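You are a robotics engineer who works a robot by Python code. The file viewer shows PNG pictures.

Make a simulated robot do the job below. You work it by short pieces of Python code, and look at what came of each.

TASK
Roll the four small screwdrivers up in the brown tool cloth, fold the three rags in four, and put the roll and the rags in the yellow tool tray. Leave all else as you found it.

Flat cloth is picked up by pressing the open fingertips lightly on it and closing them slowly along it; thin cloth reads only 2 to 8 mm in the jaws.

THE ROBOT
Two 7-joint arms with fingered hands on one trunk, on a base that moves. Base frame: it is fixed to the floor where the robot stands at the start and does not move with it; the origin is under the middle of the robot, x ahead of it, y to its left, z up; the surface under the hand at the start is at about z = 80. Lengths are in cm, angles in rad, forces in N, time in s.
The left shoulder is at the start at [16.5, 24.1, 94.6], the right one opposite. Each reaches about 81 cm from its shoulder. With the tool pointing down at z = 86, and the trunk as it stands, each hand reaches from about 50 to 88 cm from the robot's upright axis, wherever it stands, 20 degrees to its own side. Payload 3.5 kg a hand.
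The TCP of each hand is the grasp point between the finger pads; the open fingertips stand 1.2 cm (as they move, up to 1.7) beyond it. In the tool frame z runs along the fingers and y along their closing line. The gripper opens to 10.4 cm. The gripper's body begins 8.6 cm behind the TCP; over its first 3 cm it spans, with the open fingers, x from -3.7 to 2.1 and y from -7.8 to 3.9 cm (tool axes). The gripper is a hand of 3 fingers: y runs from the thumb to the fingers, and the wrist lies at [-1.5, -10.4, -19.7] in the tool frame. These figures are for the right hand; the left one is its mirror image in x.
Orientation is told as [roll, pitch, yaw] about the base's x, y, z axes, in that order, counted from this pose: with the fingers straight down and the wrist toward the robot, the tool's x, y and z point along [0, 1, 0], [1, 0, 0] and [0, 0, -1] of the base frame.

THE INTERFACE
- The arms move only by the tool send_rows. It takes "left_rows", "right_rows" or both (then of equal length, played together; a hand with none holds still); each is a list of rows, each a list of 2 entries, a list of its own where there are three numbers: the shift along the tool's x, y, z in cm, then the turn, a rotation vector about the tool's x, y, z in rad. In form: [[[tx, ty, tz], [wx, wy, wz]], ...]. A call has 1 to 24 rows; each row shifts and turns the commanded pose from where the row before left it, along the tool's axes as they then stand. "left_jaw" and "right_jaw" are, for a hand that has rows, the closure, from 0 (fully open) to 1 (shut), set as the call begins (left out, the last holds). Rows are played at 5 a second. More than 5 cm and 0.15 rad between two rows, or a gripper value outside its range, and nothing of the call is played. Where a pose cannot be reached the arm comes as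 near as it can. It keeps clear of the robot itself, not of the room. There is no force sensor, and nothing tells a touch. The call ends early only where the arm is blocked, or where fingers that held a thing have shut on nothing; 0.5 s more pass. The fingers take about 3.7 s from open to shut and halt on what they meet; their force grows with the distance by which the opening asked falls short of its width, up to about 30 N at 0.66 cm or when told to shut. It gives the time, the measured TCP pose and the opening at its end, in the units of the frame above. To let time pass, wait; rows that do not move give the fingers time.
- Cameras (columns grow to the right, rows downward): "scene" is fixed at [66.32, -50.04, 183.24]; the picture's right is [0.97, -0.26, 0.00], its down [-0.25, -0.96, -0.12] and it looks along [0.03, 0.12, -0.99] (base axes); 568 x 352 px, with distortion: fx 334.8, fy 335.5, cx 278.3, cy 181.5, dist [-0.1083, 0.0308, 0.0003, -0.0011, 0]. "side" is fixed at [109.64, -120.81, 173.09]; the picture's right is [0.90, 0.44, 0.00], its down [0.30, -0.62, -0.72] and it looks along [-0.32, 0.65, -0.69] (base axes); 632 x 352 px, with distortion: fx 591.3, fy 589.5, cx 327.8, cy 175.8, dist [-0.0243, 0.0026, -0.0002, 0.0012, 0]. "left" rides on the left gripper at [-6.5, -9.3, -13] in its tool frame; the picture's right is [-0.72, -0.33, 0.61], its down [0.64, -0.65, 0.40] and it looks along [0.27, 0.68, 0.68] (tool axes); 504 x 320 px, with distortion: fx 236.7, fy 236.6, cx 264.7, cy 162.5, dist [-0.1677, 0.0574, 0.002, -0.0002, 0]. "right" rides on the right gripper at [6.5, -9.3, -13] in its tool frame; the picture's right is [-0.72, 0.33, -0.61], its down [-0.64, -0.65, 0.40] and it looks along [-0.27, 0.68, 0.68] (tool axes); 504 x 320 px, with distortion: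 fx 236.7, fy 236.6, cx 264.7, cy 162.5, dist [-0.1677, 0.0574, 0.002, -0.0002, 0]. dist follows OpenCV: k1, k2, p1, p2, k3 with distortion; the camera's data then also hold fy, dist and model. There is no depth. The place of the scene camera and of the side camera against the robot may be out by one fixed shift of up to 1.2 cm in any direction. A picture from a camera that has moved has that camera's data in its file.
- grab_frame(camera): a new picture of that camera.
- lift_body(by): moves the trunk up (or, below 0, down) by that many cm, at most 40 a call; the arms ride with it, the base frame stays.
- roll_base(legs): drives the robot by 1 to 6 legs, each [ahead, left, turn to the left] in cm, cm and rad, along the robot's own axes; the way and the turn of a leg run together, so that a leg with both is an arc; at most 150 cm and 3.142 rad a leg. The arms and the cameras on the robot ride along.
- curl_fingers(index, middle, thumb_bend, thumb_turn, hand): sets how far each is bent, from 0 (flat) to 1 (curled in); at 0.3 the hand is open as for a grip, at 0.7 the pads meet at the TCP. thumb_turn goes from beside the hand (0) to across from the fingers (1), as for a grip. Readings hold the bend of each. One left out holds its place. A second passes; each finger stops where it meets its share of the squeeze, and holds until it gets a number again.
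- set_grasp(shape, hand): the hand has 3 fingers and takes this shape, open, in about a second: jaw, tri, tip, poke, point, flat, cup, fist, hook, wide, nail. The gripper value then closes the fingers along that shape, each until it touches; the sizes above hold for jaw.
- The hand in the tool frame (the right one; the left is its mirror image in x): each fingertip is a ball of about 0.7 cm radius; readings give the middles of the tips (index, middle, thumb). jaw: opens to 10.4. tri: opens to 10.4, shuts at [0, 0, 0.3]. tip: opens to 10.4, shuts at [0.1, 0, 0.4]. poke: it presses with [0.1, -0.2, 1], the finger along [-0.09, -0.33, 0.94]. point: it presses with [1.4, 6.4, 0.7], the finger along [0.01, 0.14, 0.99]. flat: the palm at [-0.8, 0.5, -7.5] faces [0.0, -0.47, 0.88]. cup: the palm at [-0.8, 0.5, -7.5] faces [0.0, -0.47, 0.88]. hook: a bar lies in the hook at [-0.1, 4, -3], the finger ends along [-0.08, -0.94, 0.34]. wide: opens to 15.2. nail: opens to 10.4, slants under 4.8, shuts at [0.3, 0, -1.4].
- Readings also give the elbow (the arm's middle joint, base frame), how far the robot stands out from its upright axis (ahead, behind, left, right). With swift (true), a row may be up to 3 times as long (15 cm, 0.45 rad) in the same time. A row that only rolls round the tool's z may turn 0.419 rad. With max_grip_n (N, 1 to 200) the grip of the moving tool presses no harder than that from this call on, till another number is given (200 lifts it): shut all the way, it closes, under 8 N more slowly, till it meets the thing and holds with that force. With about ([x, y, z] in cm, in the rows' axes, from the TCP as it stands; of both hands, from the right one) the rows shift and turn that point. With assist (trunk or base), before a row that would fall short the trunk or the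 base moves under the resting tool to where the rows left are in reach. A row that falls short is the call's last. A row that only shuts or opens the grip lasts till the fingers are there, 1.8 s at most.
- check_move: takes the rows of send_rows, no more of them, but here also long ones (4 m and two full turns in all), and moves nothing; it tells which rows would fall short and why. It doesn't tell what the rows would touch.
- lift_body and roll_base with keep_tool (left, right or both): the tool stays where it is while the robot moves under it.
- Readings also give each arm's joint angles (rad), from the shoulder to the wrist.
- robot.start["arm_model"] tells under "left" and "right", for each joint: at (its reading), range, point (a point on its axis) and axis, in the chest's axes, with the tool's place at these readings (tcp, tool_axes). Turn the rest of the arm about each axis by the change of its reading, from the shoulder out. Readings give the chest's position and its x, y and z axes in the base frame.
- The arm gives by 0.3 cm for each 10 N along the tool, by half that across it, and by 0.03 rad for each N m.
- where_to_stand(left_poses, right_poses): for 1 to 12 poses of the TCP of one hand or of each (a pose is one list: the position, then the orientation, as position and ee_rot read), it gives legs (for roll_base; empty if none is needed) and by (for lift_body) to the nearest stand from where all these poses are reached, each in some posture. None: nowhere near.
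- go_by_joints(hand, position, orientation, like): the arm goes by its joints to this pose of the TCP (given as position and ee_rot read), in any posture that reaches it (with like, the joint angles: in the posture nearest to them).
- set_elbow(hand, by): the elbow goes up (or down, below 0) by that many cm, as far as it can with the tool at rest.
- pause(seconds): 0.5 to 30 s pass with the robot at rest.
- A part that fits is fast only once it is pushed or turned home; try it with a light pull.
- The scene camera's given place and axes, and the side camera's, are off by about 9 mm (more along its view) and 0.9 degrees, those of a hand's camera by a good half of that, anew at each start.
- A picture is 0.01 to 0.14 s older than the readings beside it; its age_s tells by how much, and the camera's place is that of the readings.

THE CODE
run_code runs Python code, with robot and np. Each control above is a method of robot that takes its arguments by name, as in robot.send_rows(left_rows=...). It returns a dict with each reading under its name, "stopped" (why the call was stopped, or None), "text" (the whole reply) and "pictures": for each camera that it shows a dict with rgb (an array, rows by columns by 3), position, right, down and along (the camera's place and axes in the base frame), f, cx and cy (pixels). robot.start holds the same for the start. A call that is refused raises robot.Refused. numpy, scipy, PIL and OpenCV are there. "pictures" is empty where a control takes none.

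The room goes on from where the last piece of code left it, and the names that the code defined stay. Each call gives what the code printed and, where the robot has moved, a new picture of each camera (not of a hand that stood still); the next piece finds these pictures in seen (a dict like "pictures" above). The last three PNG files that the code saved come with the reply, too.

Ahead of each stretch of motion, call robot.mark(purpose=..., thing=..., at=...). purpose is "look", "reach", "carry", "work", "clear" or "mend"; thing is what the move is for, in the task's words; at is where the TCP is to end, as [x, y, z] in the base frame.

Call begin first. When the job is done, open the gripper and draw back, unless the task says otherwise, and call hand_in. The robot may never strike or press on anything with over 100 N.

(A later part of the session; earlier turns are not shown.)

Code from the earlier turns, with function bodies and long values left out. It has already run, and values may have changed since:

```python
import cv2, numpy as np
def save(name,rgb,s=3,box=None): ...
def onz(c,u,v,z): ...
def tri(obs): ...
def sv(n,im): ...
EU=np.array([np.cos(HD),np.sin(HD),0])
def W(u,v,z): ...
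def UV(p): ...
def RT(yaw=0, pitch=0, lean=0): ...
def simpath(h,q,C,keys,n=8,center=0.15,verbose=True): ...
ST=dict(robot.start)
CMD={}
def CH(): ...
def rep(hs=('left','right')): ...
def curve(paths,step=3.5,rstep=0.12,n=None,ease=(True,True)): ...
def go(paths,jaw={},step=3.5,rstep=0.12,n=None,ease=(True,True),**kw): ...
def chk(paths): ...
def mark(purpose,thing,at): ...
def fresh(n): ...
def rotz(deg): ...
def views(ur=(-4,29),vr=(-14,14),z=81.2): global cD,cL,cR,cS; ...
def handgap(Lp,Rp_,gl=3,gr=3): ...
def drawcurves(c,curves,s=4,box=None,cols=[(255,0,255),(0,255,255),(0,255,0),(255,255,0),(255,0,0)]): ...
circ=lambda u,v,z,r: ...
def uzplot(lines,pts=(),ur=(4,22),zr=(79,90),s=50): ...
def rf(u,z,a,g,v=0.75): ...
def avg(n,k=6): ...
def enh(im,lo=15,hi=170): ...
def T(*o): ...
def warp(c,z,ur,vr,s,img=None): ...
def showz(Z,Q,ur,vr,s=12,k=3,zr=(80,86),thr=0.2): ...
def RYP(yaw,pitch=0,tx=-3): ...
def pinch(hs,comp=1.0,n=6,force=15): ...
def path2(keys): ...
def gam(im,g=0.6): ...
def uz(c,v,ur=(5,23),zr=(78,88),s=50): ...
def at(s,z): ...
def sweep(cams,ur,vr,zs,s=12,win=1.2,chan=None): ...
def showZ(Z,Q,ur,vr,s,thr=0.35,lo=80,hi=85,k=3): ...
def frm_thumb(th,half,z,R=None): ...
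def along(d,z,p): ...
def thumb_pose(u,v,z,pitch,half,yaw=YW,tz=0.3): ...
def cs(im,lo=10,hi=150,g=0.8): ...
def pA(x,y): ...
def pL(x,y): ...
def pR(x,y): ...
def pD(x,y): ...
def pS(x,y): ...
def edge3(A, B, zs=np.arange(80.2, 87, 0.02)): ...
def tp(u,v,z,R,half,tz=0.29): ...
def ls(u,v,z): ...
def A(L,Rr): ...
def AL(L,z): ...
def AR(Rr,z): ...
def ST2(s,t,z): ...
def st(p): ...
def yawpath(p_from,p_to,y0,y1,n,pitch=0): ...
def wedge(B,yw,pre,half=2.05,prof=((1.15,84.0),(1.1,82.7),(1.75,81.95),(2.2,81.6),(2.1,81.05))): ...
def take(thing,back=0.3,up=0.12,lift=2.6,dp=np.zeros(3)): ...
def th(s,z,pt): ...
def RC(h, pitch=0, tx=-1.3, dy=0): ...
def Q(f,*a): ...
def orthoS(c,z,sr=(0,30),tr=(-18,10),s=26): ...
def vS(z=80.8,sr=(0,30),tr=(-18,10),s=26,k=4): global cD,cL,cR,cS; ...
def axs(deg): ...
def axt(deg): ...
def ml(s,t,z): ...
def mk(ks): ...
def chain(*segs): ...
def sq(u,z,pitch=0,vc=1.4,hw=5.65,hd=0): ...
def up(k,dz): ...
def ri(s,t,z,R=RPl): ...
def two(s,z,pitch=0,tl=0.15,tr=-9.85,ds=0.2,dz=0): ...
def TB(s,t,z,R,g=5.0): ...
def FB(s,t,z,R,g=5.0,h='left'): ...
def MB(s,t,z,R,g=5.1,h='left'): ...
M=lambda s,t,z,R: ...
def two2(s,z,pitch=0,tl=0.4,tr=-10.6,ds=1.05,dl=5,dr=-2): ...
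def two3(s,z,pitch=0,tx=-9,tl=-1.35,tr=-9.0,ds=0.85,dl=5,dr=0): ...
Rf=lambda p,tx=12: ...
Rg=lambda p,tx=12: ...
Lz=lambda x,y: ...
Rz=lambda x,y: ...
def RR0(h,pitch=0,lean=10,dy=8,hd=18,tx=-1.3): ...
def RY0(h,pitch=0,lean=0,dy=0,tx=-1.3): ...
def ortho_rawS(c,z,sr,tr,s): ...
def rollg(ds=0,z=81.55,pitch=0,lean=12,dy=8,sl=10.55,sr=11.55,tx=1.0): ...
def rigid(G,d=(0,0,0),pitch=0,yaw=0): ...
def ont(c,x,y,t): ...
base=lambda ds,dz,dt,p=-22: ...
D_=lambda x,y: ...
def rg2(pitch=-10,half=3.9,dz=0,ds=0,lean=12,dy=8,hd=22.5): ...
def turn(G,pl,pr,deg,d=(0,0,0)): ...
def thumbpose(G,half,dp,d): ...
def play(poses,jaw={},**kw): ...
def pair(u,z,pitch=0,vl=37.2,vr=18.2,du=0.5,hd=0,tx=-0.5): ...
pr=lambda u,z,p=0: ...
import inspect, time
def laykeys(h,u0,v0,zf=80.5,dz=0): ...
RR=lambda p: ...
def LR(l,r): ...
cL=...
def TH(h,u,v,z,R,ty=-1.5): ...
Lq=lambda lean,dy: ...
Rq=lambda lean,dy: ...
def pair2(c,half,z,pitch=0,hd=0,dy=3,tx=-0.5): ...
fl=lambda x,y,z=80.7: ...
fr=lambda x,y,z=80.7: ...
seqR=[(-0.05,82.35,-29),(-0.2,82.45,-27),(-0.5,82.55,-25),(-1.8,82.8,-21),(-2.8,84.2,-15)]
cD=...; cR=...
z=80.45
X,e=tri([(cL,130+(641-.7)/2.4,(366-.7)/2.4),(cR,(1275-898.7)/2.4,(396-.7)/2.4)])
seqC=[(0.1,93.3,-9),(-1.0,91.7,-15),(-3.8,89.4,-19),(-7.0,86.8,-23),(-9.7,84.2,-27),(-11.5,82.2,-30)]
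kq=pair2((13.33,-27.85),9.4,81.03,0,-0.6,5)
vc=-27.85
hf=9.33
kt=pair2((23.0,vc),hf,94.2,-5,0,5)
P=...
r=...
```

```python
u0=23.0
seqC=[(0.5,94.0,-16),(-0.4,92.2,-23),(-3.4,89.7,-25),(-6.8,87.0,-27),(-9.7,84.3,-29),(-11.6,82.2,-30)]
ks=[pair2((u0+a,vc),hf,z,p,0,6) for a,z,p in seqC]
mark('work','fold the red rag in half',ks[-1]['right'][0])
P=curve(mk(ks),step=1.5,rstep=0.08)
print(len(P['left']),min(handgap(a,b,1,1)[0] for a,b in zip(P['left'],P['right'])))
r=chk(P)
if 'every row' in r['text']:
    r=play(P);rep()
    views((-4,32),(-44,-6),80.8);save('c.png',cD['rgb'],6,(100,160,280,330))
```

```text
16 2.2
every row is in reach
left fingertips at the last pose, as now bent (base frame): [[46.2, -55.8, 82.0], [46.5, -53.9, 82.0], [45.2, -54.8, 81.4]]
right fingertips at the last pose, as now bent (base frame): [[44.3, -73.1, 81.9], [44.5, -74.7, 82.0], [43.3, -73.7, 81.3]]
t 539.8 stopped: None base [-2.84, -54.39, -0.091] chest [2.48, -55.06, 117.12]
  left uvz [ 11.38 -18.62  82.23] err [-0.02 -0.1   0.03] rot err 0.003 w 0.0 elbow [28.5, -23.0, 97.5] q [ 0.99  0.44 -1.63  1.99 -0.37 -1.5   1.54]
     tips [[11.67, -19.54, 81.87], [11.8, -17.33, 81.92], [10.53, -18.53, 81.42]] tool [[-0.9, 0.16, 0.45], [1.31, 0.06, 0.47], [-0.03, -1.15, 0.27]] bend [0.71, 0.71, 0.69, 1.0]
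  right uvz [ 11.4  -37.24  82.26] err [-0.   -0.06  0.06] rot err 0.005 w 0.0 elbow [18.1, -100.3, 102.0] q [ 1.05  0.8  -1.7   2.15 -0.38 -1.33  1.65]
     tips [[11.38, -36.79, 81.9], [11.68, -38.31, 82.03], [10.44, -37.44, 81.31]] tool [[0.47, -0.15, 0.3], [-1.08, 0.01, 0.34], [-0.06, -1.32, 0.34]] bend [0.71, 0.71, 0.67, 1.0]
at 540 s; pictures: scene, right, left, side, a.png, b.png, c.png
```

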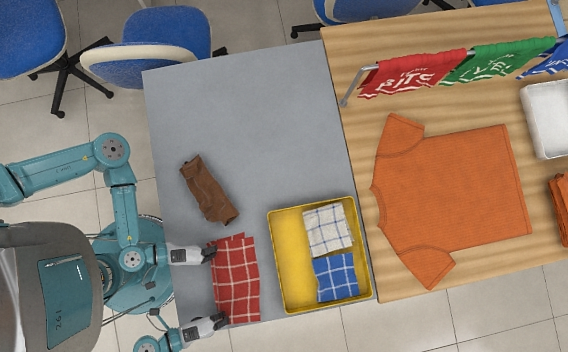

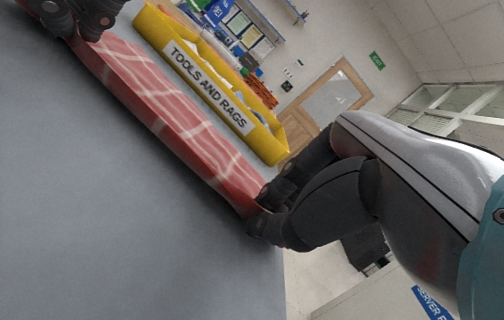

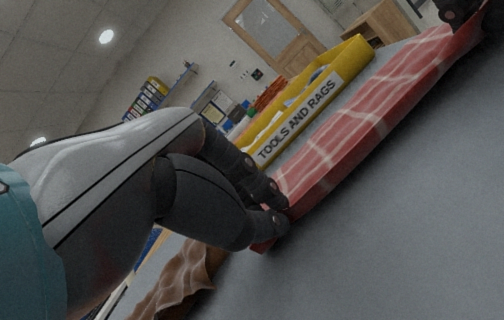

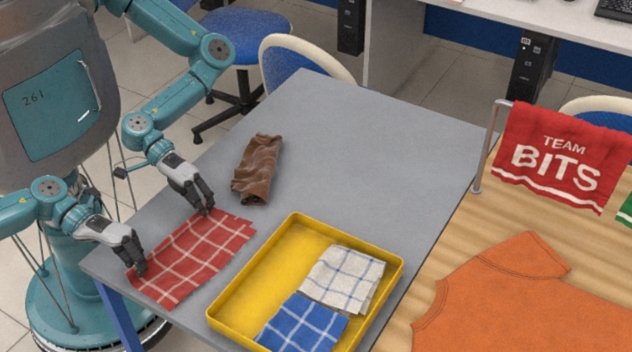

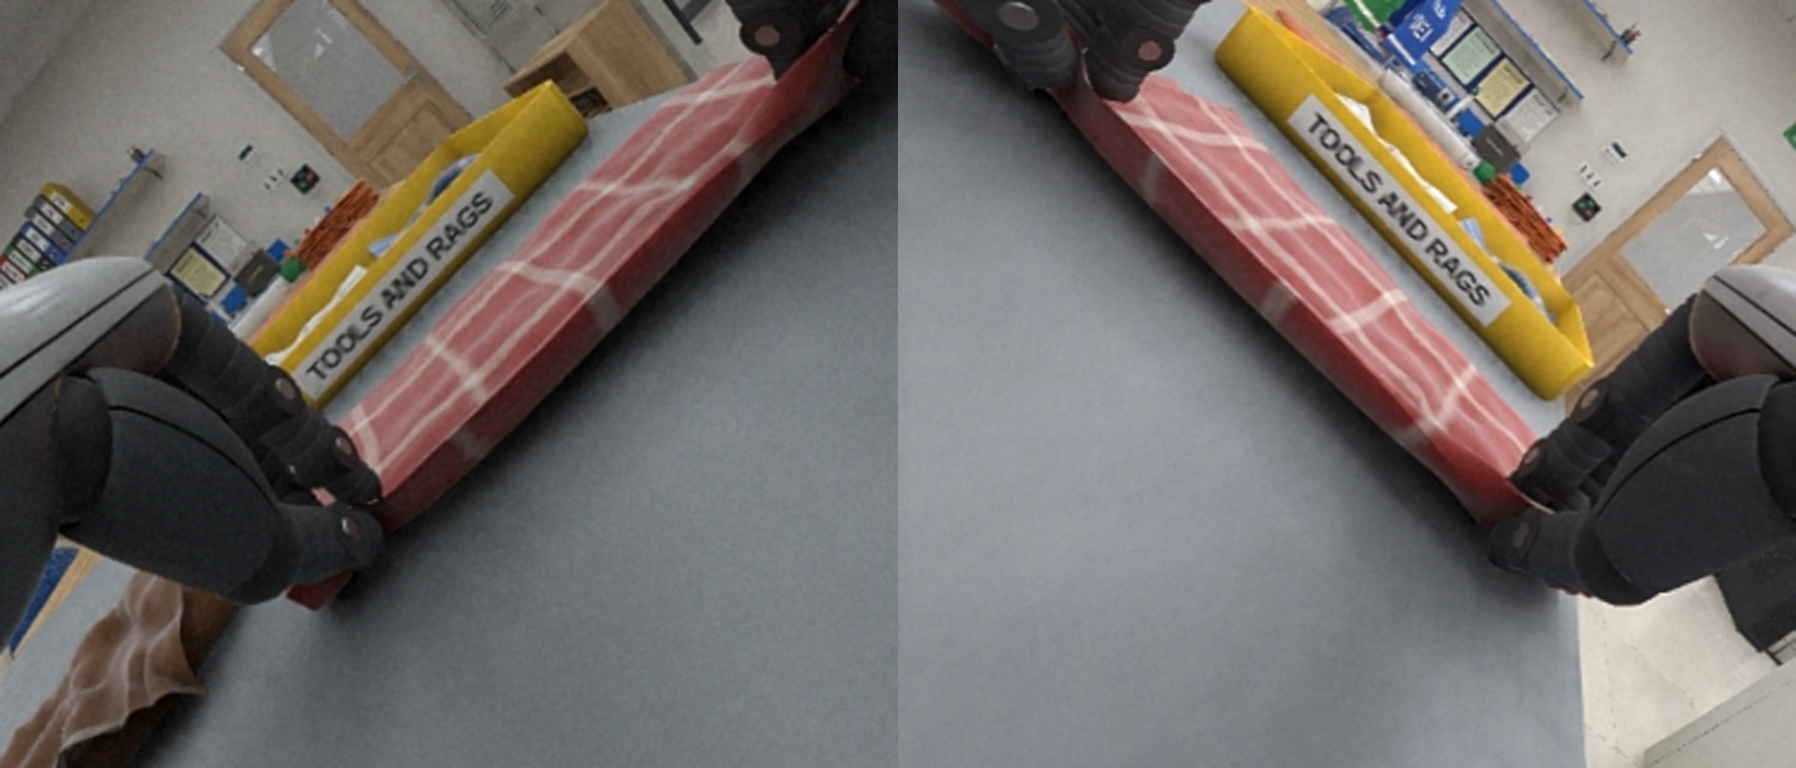

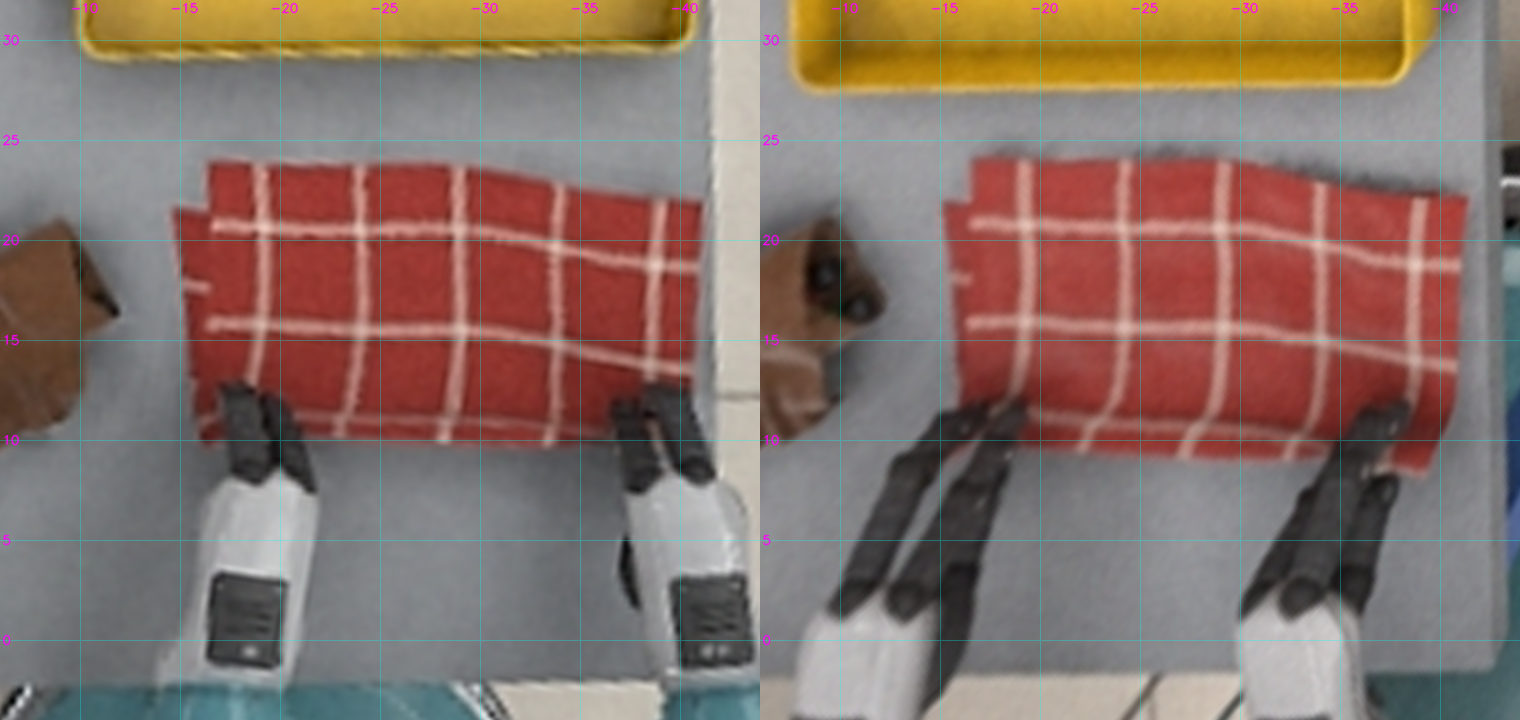

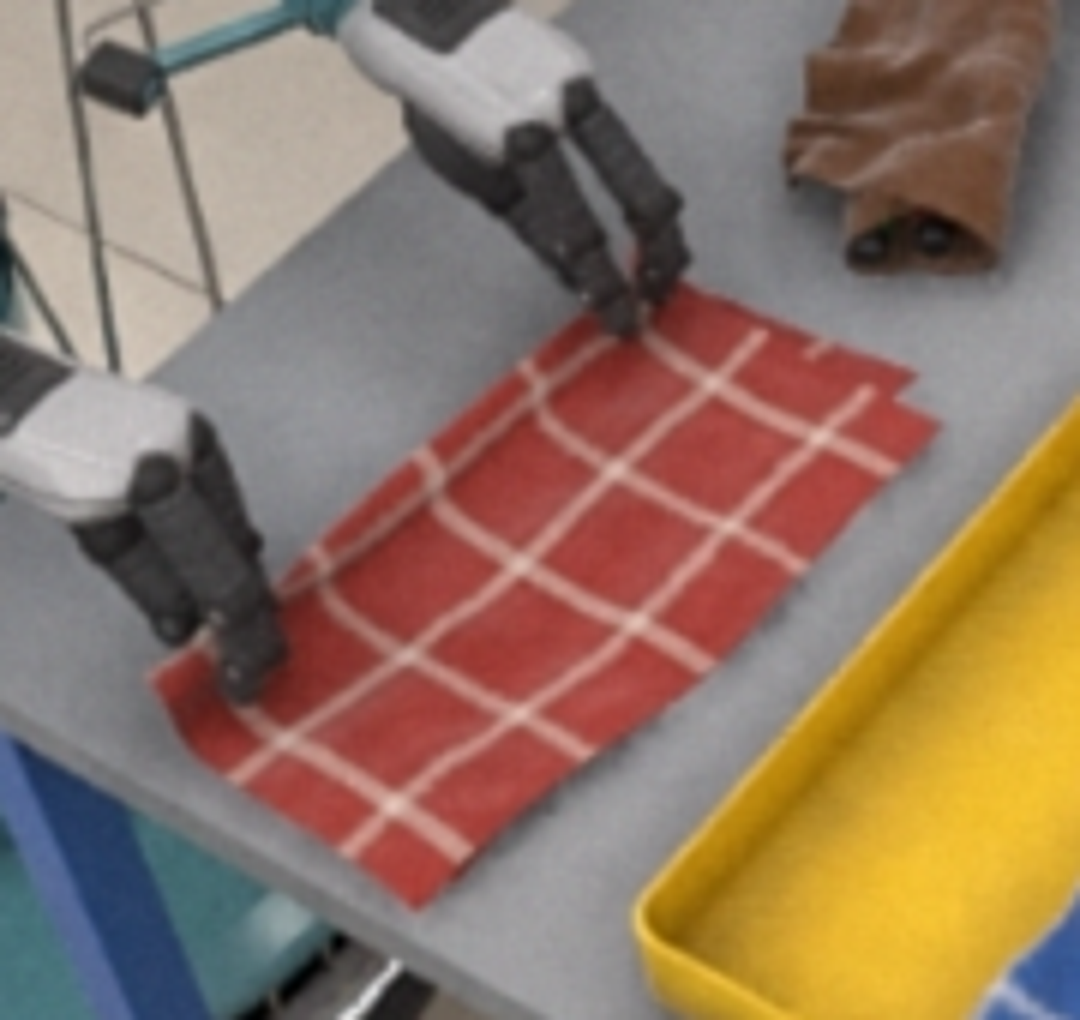

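```python
def pinpose(h,pin,yaw,lean,d,z=80.83):
    # lean>0: left side of hand lower
    R=rotz(yaw)@RT(0,0,-lean)
    tip=np.array([0.6 if h=='right' else 1.1,d,0.37])
    return (W(pin[0],pin[1],z)-R@tip,R)
for h in ('right','left'):
    a=pinpose(h,(19,-15.5),25,18,2.5);b=pinpose(h,(19,-15.5),8,18,3.6)
    sg=1 if h=='right' else -1
    for k,d in ((a,2.5),(b,3.6)): print(h,[UV(k[0]+k[1]@np.array(t)).round(2) for t in ([0.6*sg,d,.37],[-1.1*sg,d,.37],[0,-d,.33])])
    simpath(h,np.array(ST[h+'_joint angles']),CH(),[('up',CMD[h][0]+[0,0,6],RY0(h,-5)),('a',)+a,('b',)+b])
print(robot.start['arm_model']['right'])
```

```text
right [array([ 19.  , -15.5 ,  80.83]), array([ 19.68, -16.97,  81.36]), array([ 14.7 , -18.12,  81.05])]
right [array([ 19.  , -15.5 ,  80.83]), array([ 19.23, -17.1 ,  81.36]), array([ 11.95, -17.05,  81.05])]
   right up err 0.00 mg 0.29 [ 1.11  0.74 -1.25  2.2   0.4  -1.53  1.3 ] elbow [ -9.94 -65.09 103.61]
   right a err 0.00 mg 0.39 [ 1.3  -0.   -1.57  1.35  0.44 -1.34  0.94] elbow [ -2.58 -43.72 104.23]
   right b err 0.00 mg 0.27 [ 1.29 -0.13 -1.57  1.24  0.43 -1.54  1.18] elbow [ -3.25 -39.94 104.22]
left [array([ 19.68, -16.97,  81.36]), array([ 19.  , -15.5 ,  80.83]), array([ 14.91, -18.55,  81.21])]
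left [array([ 19.23, -17.1 ,  81.36]), array([ 19.  , -15.5 ,  80.83]), array([ 12.01, -17.53,  81.21])]
   left up err 0.00 mg 0.25 [ 0.95  0.31 -1.11  2.03  0.17 -1.76  1.16] elbow [-7.99  8.35 96.99]
   left a err 0.00 mg 0.29 [ 0.94  0.36 -1.16  1.75  0.2  -1.47  1.68] elbow [-8.46  9.66 96.98]
   left b err 0.00 mg 0.56 [ 0.96  0.5  -1.18  1.83  0.35 -1.26  1.46] elbow [-9.18 13.63 98.29]
{'at': [0.68679, 1.89194, 0.61052, 2.01219, -1.21318, 1.62804, -2.53369], 'range': [[-1.15192, 2.96706], [-0.40143, 2.56563], [-2.56563, 2.56563], [0.03491, 2.51327], [-2.86234, 2.86234], [-2.00713, 2.00713], [-3.00197, 3.00197]], 'point': [[2.0, -17.35, 0.0], [2.0, -24.05, 0.0], [0.19, -32.64, 2.21], [-3.21, -52.15, 10.06], [-0.29, -49.32, 18.5], [6.28, -38.55, 32.61], [11.09, -38.56, 29.96]], 'axis': [[0.0, -1.0, 0.0], [-0.7733, 0.0, -0.634], [-0.2002, -0.9489, 0.2442], [-0.9363, 0.2587, 0.2377], [0.3466, 0.5691, 0.7457], [-0.2738, 0.8217, -0.4998], [0.8759, -0.0016, -0.4825]], 'slides': [False, False, False, False, False, False, False], 'tcp': [23.88, -37.07, 18.89], 'tool_axes': [[0.0021, 1.0, 0.0005], [0.9125, -0.0021, 0.4092], [0.4092, -0.0004, -0.9125]]}
at 540 s; pictures: none, as the robot has not moved
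```

```python
ul=11.4
mark('clear','red rag',W(ul-2.8,-37.2,84.2))
r=play(mk([pair2((ul+a,vc),hf,z,p,0,6) for a,z,p in seqR]),{'left':0.62,'right':0.62})
a=pinpose('right',(19,-15.5),25,18,2.5)
ah=(a[0]+np.array([0,0,2.6]),a[1])
mark('reach','red rag',ah[0])
P=curve({'right':[(W(9.5,-35.5,86.5),RYP(10,-9,-.5)),(W(14,-24,87),rotz(20)@RT(0,-2,-11)),ah],
         'left':[(W(9,-14.5,87.5),RY0('left',-8,0,5)),(W(10.5,0,90.5),RY0('left',-3,0,2)),(W(11,8,91),RY0('left',0,0,0))]},step=3.0,rstep=0.12,ease=(False,True))
print(len(P['left']),[handgap(a_,b_,3.4,3.4)[0] for a_,b_ in zip(P['left'],P['right'])])
r=chk(P)
if 'every row' in r['text']:
    r=play(P,{'right':0.66});rep()
    views((4,30),(-44,-8),80.8);save('c.png',cR['rgb'],5,(100,100,360,320))
```

```text
11 [4.2, 5.8, 6.9, 7.5, 7.9, 8.2, 8.6, 9.4, 10.3, 10.6, 10.5]
every row is in reach
left fingertips at the last pose, as now bent (base frame): [[50.6, -29.4, 90.7], [50.8, -27.7, 90.7], [45.2, -28.3, 90.7]]
right fingertips at the last pose, as now bent (base frame): [[54.0, -52.6, 83.5], [54.5, -54.1, 84.0], [49.0, -55.0, 83.7]]
t 544.0 stopped: None base [-2.84, -54.39, -0.091] chest [2.47, -55.06, 117.14]
  left uvz [11.01  7.96 91.04] err [ 0.01 -0.04  0.04] rot err 0.004 w 3.92 elbow [19.5, -4.4, 111.3] q [ 1.13  1.26 -1.13  2.19  0.8  -1.16  1.02]
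     tips [[13.74, 7.36, 90.71], [13.71, 9.09, 90.73], [8.27, 7.98, 90.65]] tool [[-0.6, 2.72, 0.4], [1.13, 2.69, 0.38], [0.02, -2.75, 0.32]] bend [0.55, 0.55, 0.54, 1.0]
  right uvz [ 16.89 -16.97  84.  ] err [-0.04  0.    0.03] rot err 0.003 w 3.65 elbow [31.0, -79.3, 107.4] q [ 1.42  0.01 -1.64  1.41  0.56 -1.35  1.01]
     tips [[18.93, -15.51, 83.46], [19.63, -17.0, 83.96], [14.59, -18.19, 83.74]] tool [[0.6, 2.47, 0.37], [-1.12, 2.47, 0.4], [-0.04, -2.6, 0.29]] bend [0.56, 0.57, 0.55, 1.0]
at 544 s; pictures: scene, right, left, side, a.png, b.png, c.png
```

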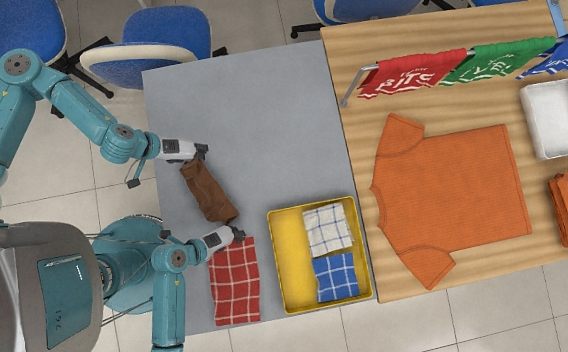

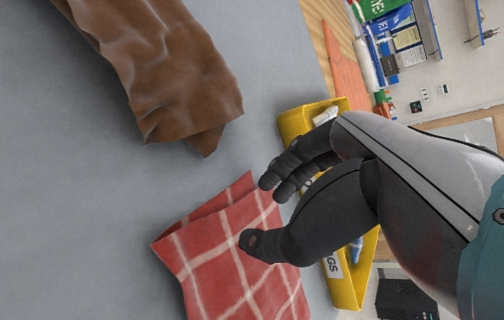

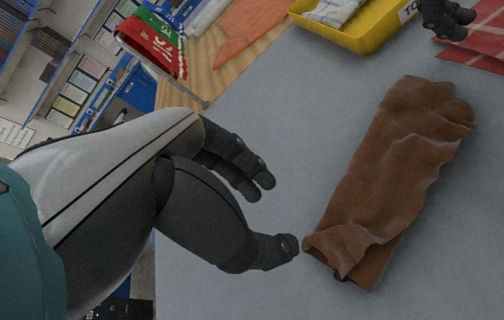

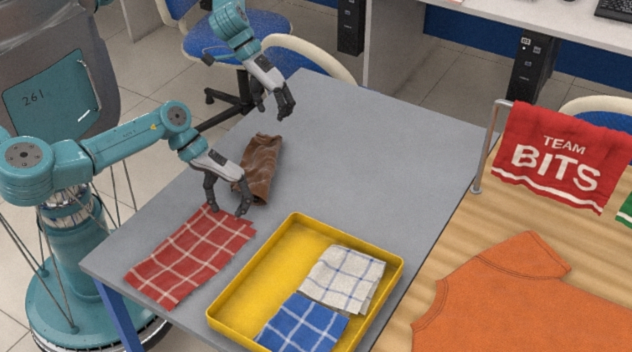

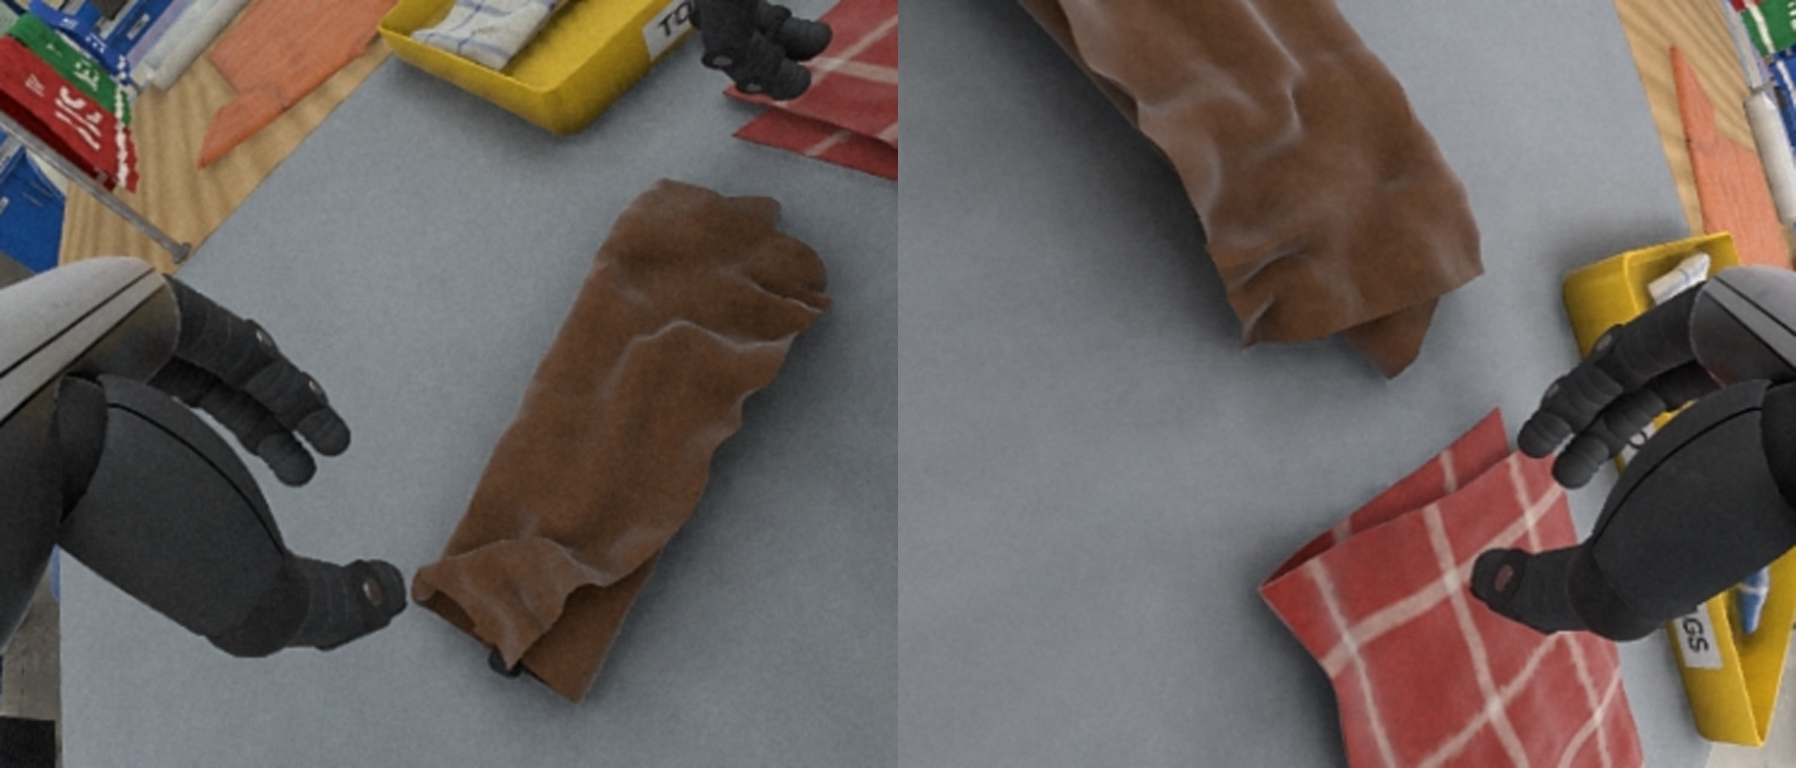

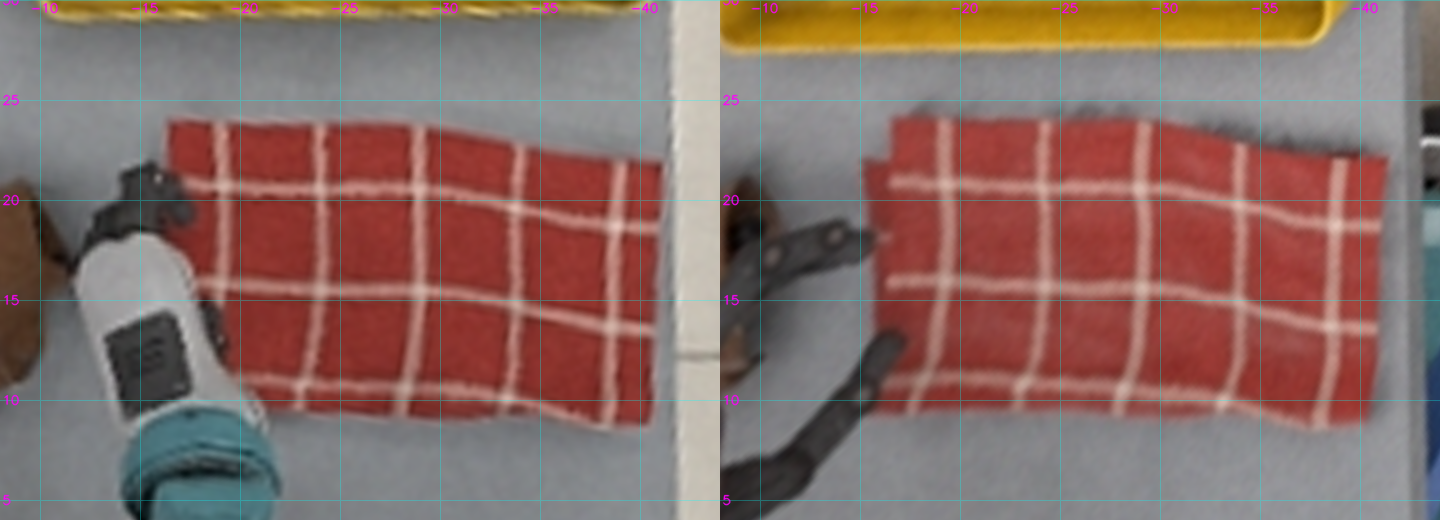

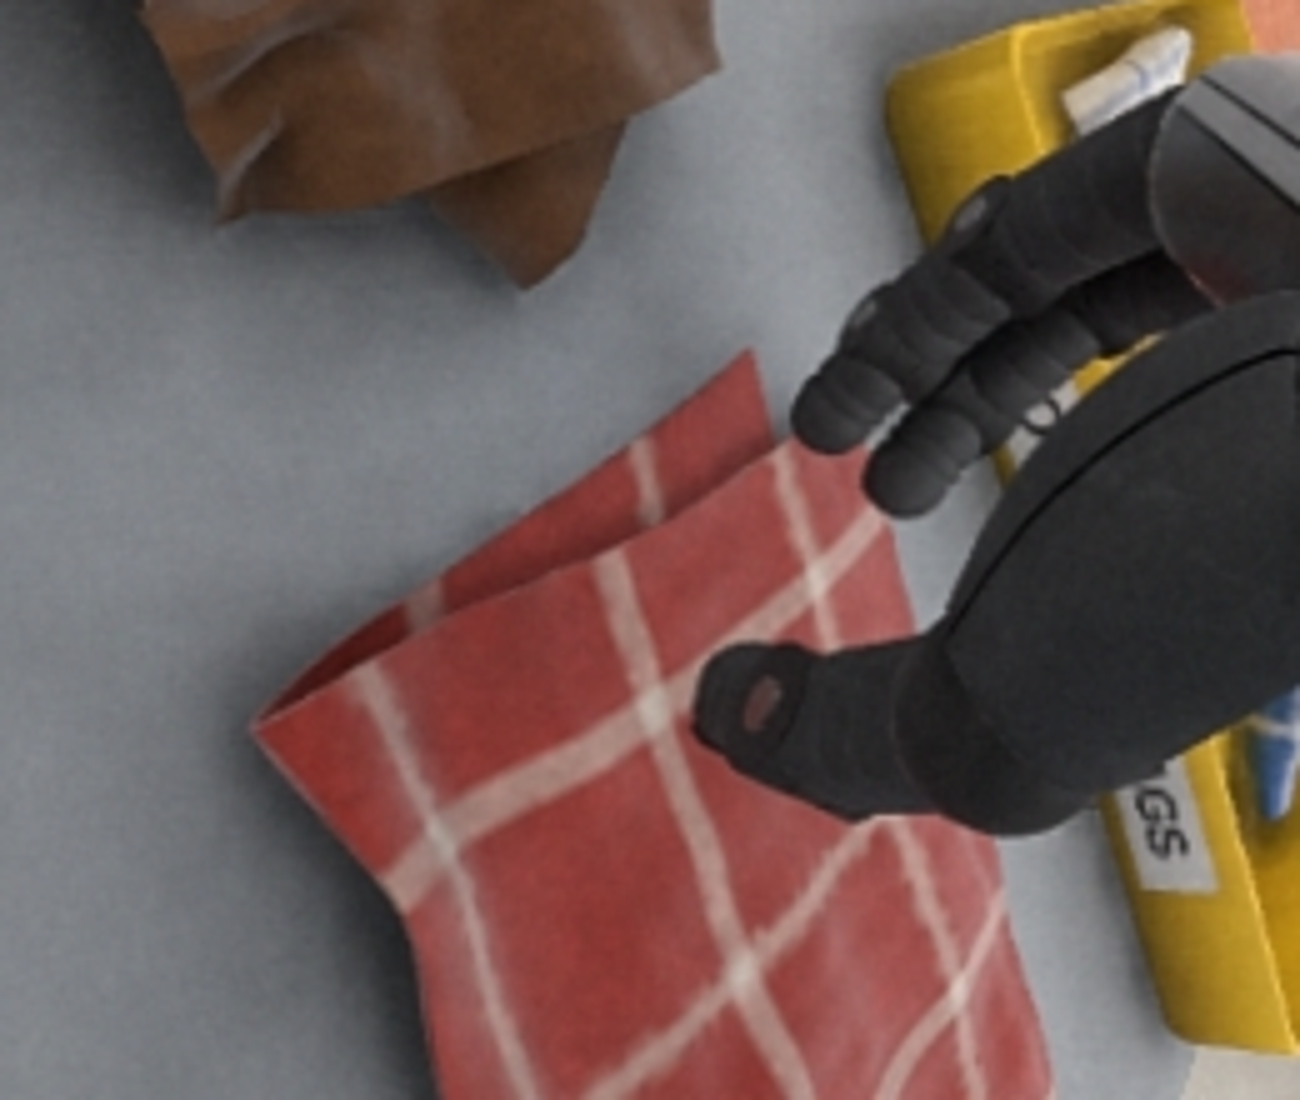

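```python
fc=lambda x,y,z:UV(onz(cR,100+(x-2)/5,100+(y-2)/5,z)).round(2)
print('bottom edge',fc(640,440,80.3),fc(695,397,80.3),fc(750,350,80.3))
print('top edge',fc(610,550,80.7),fc(660,522,80.7),fc(720,487,80.7),fc(780,447,80.7))
for l,r_ in (((733,135),(750,350)),):
    X,e=tri([(cL,130+(l[0]-.7)/2.4,(l[1]-.7)/2.4),(cR,100+(r_[0]-2)/5,100+(r_[1]-2)/5)]);print(UV(X),e)
X,e=tri([(cL,130+(812-.7)/2.4,(153-.7)/2.4),(cR,100+(640-2)/5,100+(440-2)/5)]);print(UV(X),e)
print(fl(724,91,80.5))
```

```text
bottom edge [ 17.86 -15.06  80.3 ] [ 19.54 -14.87  80.3 ] [ 21.48 -14.59  80.3 ]
top edge [ 16.01 -16.27  80.7 ] [ 17.25 -16.35  80.7 ] [ 18.93 -16.43  80.7 ] [ 20.9  -16.44  80.7 ]
[ 21.3  -14.53  80.39] [0.05, 0.05]
[ 17.38 -14.92  80.71] [0.06, 0.06]
[ 23.8  -16.47  80.5 ]
at 544 s; pictures: none, as the robot has not moved
```

```python
pin=(19.6,-15.3)
a=pinpose('right',pin,25,18,2.48,80.76);b=pinpose('right',pin,10,18,3.55,80.76)
mark('work','even out the red rag fold',b[0])
r=go({'right':[(a[0]+np.array([0,0,0.9]),a[1]),a]},n=5,ease=(False,True));rep(('right',))
c0_=fresh('right')
P={'right':[pinpose('right',pin,25-15*f,18,2.48+1.07*min(1,f*1.4),80.76) for f in (0.2,0.45,0.7,0.9,1.0)]}
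r=play(P,{'right':0.45});rep(('right',))
views((4,30),(-44,-8),80.8);sv('c.png',np.hstack([cv2.resize(c['rgb'][100:320,100:360],None,fx=3.5,fy=3.5,interpolation=cv2.INTER_CUBIC) for c in (c0_,cR)]))
```

```text
t 545.2 stopped: None base [-2.84, -54.39, -0.091] chest [2.44, -55.06, 117.15]
  right uvz [ 17.53 -16.77  81.51] err [-0.01 -0.01  0.21] rot err 0.007 w 3.65 elbow [30.5, -78.5, 106.1] q [ 1.37 -0.01 -1.66  1.32  0.53 -1.28  1.  ]
     tips [[19.58, -15.31, 80.99], [20.27, -16.8, 81.48], [15.23, -17.99, 81.23]] tool [[0.6, 2.47, 0.37], [-1.12, 2.47, 0.4], [-0.04, -2.6, 0.29]] bend [0.57, 0.57, 0.55, 1.0]
t 546.6 stopped: None base [-2.84, -54.39, -0.091] chest [2.48, -55.06, 117.08]
  right uvz [ 16.19 -16.35  81.46] err [0.01 0.02 0.16] rot err 0.009 w 5.8 elbow [29.7, -75.2, 104.7] q [ 1.31 -0.12 -1.59  1.23  0.45 -1.5   1.17]
     tips [[19.95, -15.32, 80.95], [19.85, -16.88, 81.51], [12.66, -17.08, 81.16]] tool [[0.52, 3.88, 0.4], [-1.1, 3.52, 0.34], [-0.03, -3.6, 0.29]] bend [0.46, 0.48, 0.49, 1.0]
at 547 s; pictures: scene, right, side, a.png, b.png, c.png
```

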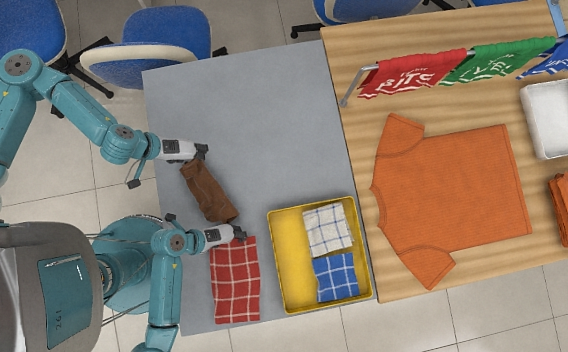

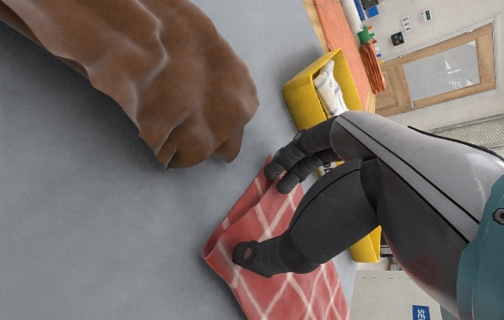

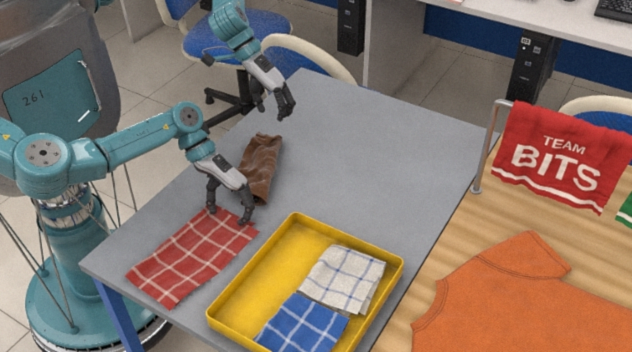

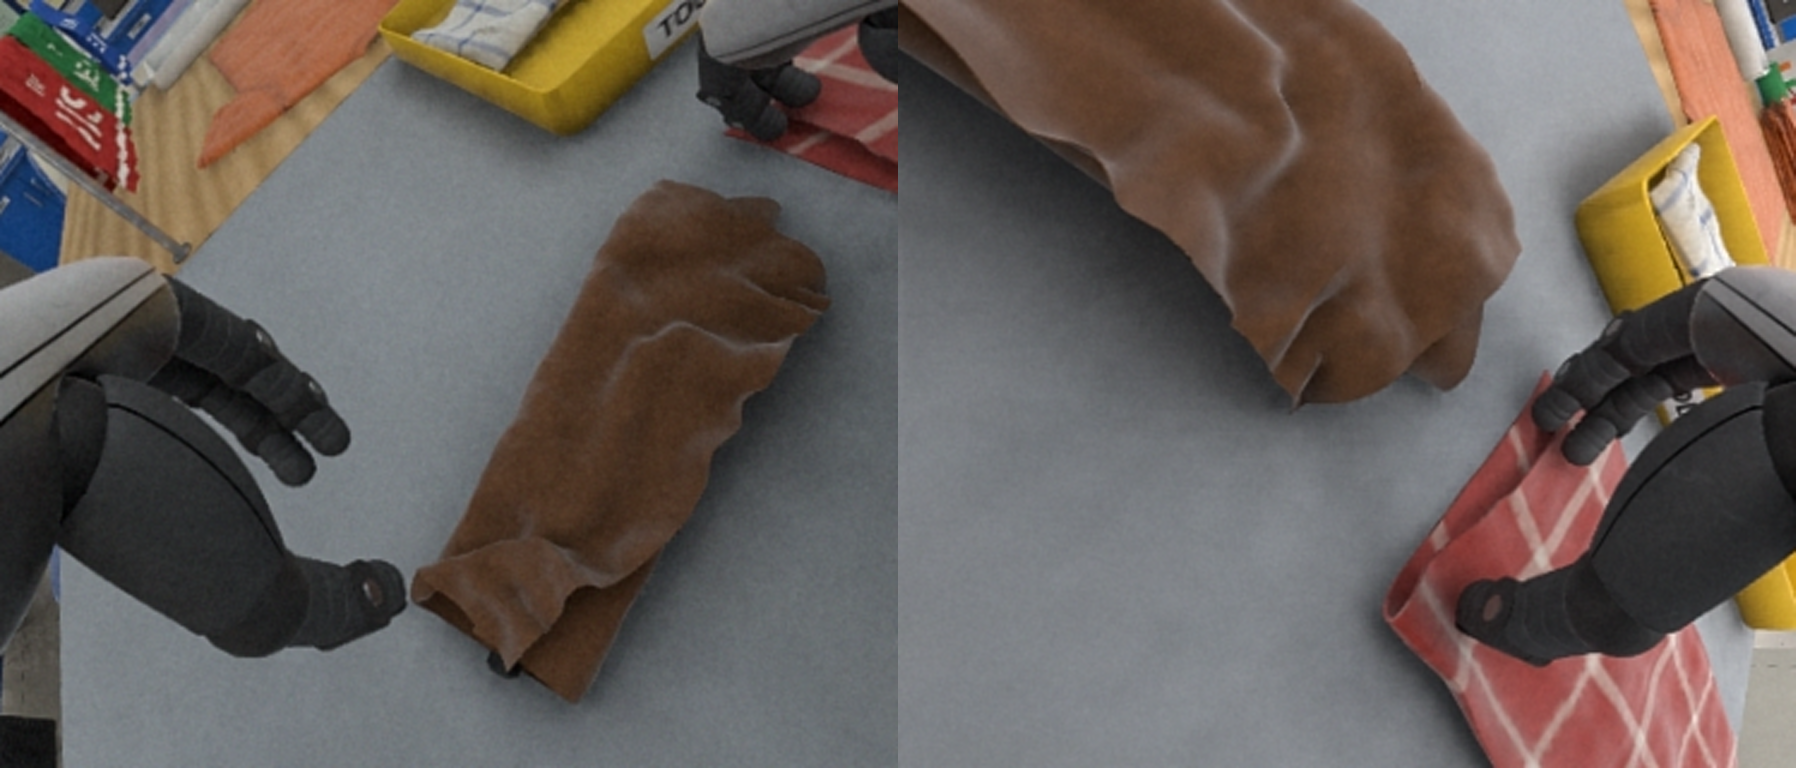

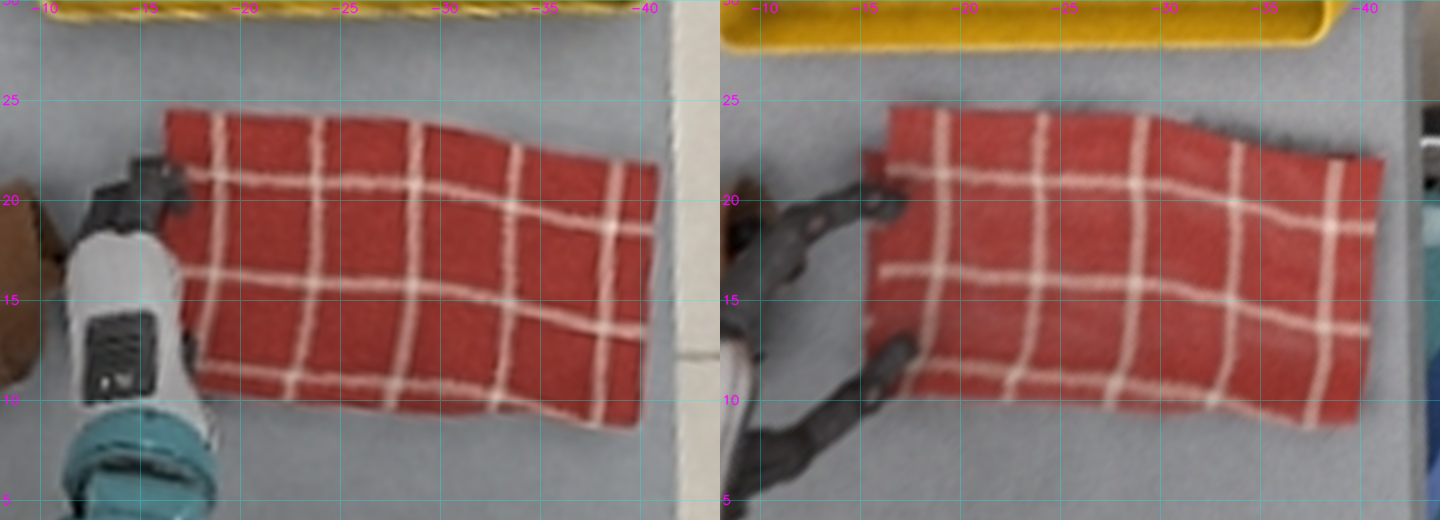

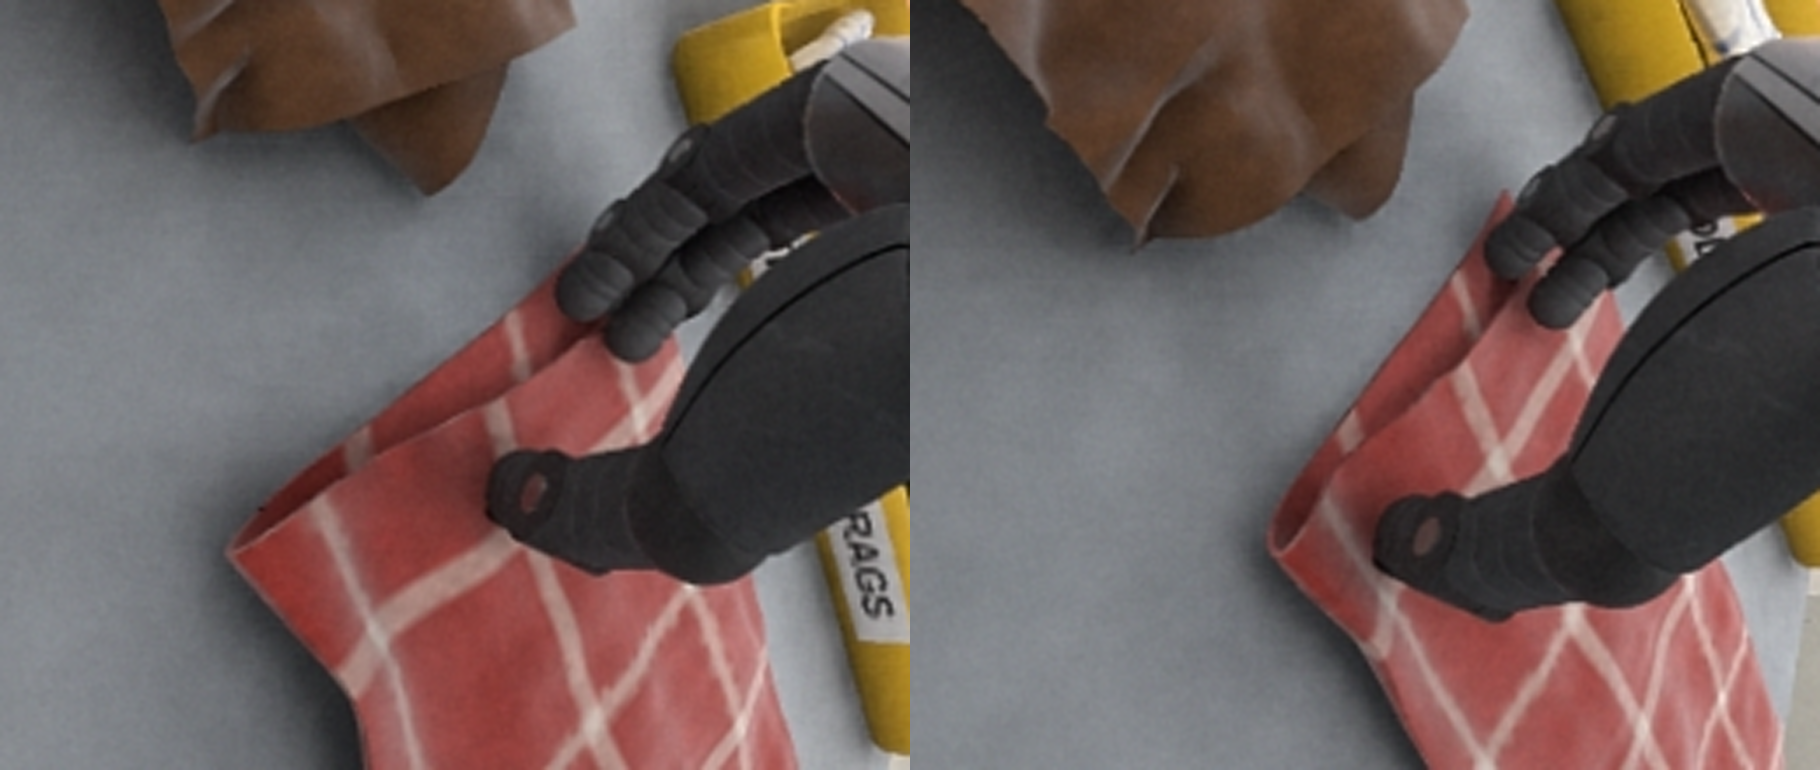

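```python
R86=RYP(86.5,0,-.5)
mark('reach','red rag',W(16.1,-27.6,83.6))
r=play({'right':[(b[0]+np.array([0,0,1.0]),b[1]),(b[0]+np.array([0,0,2.4]),b[1])]})
P=curve({'right':[(W(16.1,-21,85.6),rotz(42)@RT(0,0,-8)),(W(16.1,-27.6,83.6),R86)]},step=3,rstep=0.125,ease=(False,True))
r=chk(P)
if 'every row' in r['text']:
    r=play(P,{'right':0.5});rep(('right',))
    views((4,30),(-44,-8),80.8)
```

```text
every row is in reach
right fingertips at the last pose, as now bent (base frame): [[49.7, -60.9, 83.3], [51.4, -61.1, 83.3], [49.3, -68.0, 83.3]]
t 550.4 stopped: None base [-2.84, -54.39, -0.091] chest [2.49, -55.06, 117.07]
  right uvz [ 16.04 -27.62  83.65] err [-0.06 -0.01  0.05] rot err 0.005 w 5.22 elbow [27.7, -92.2, 106.8] q [ 1.36  0.45 -1.42  1.31  1.72 -0.98 -0.83]
     tips [[15.63, -24.27, 83.27], [17.26, -24.46, 83.27], [15.84, -30.99, 83.34]] tool [[0.61, 3.31, 0.43], [-1.03, 3.22, 0.43], [-0.01, -3.38, 0.26]] bend [0.5, 0.5, 0.5, 1.0]
at 550 s; pictures: scene, right, side, a.png, b.png
```

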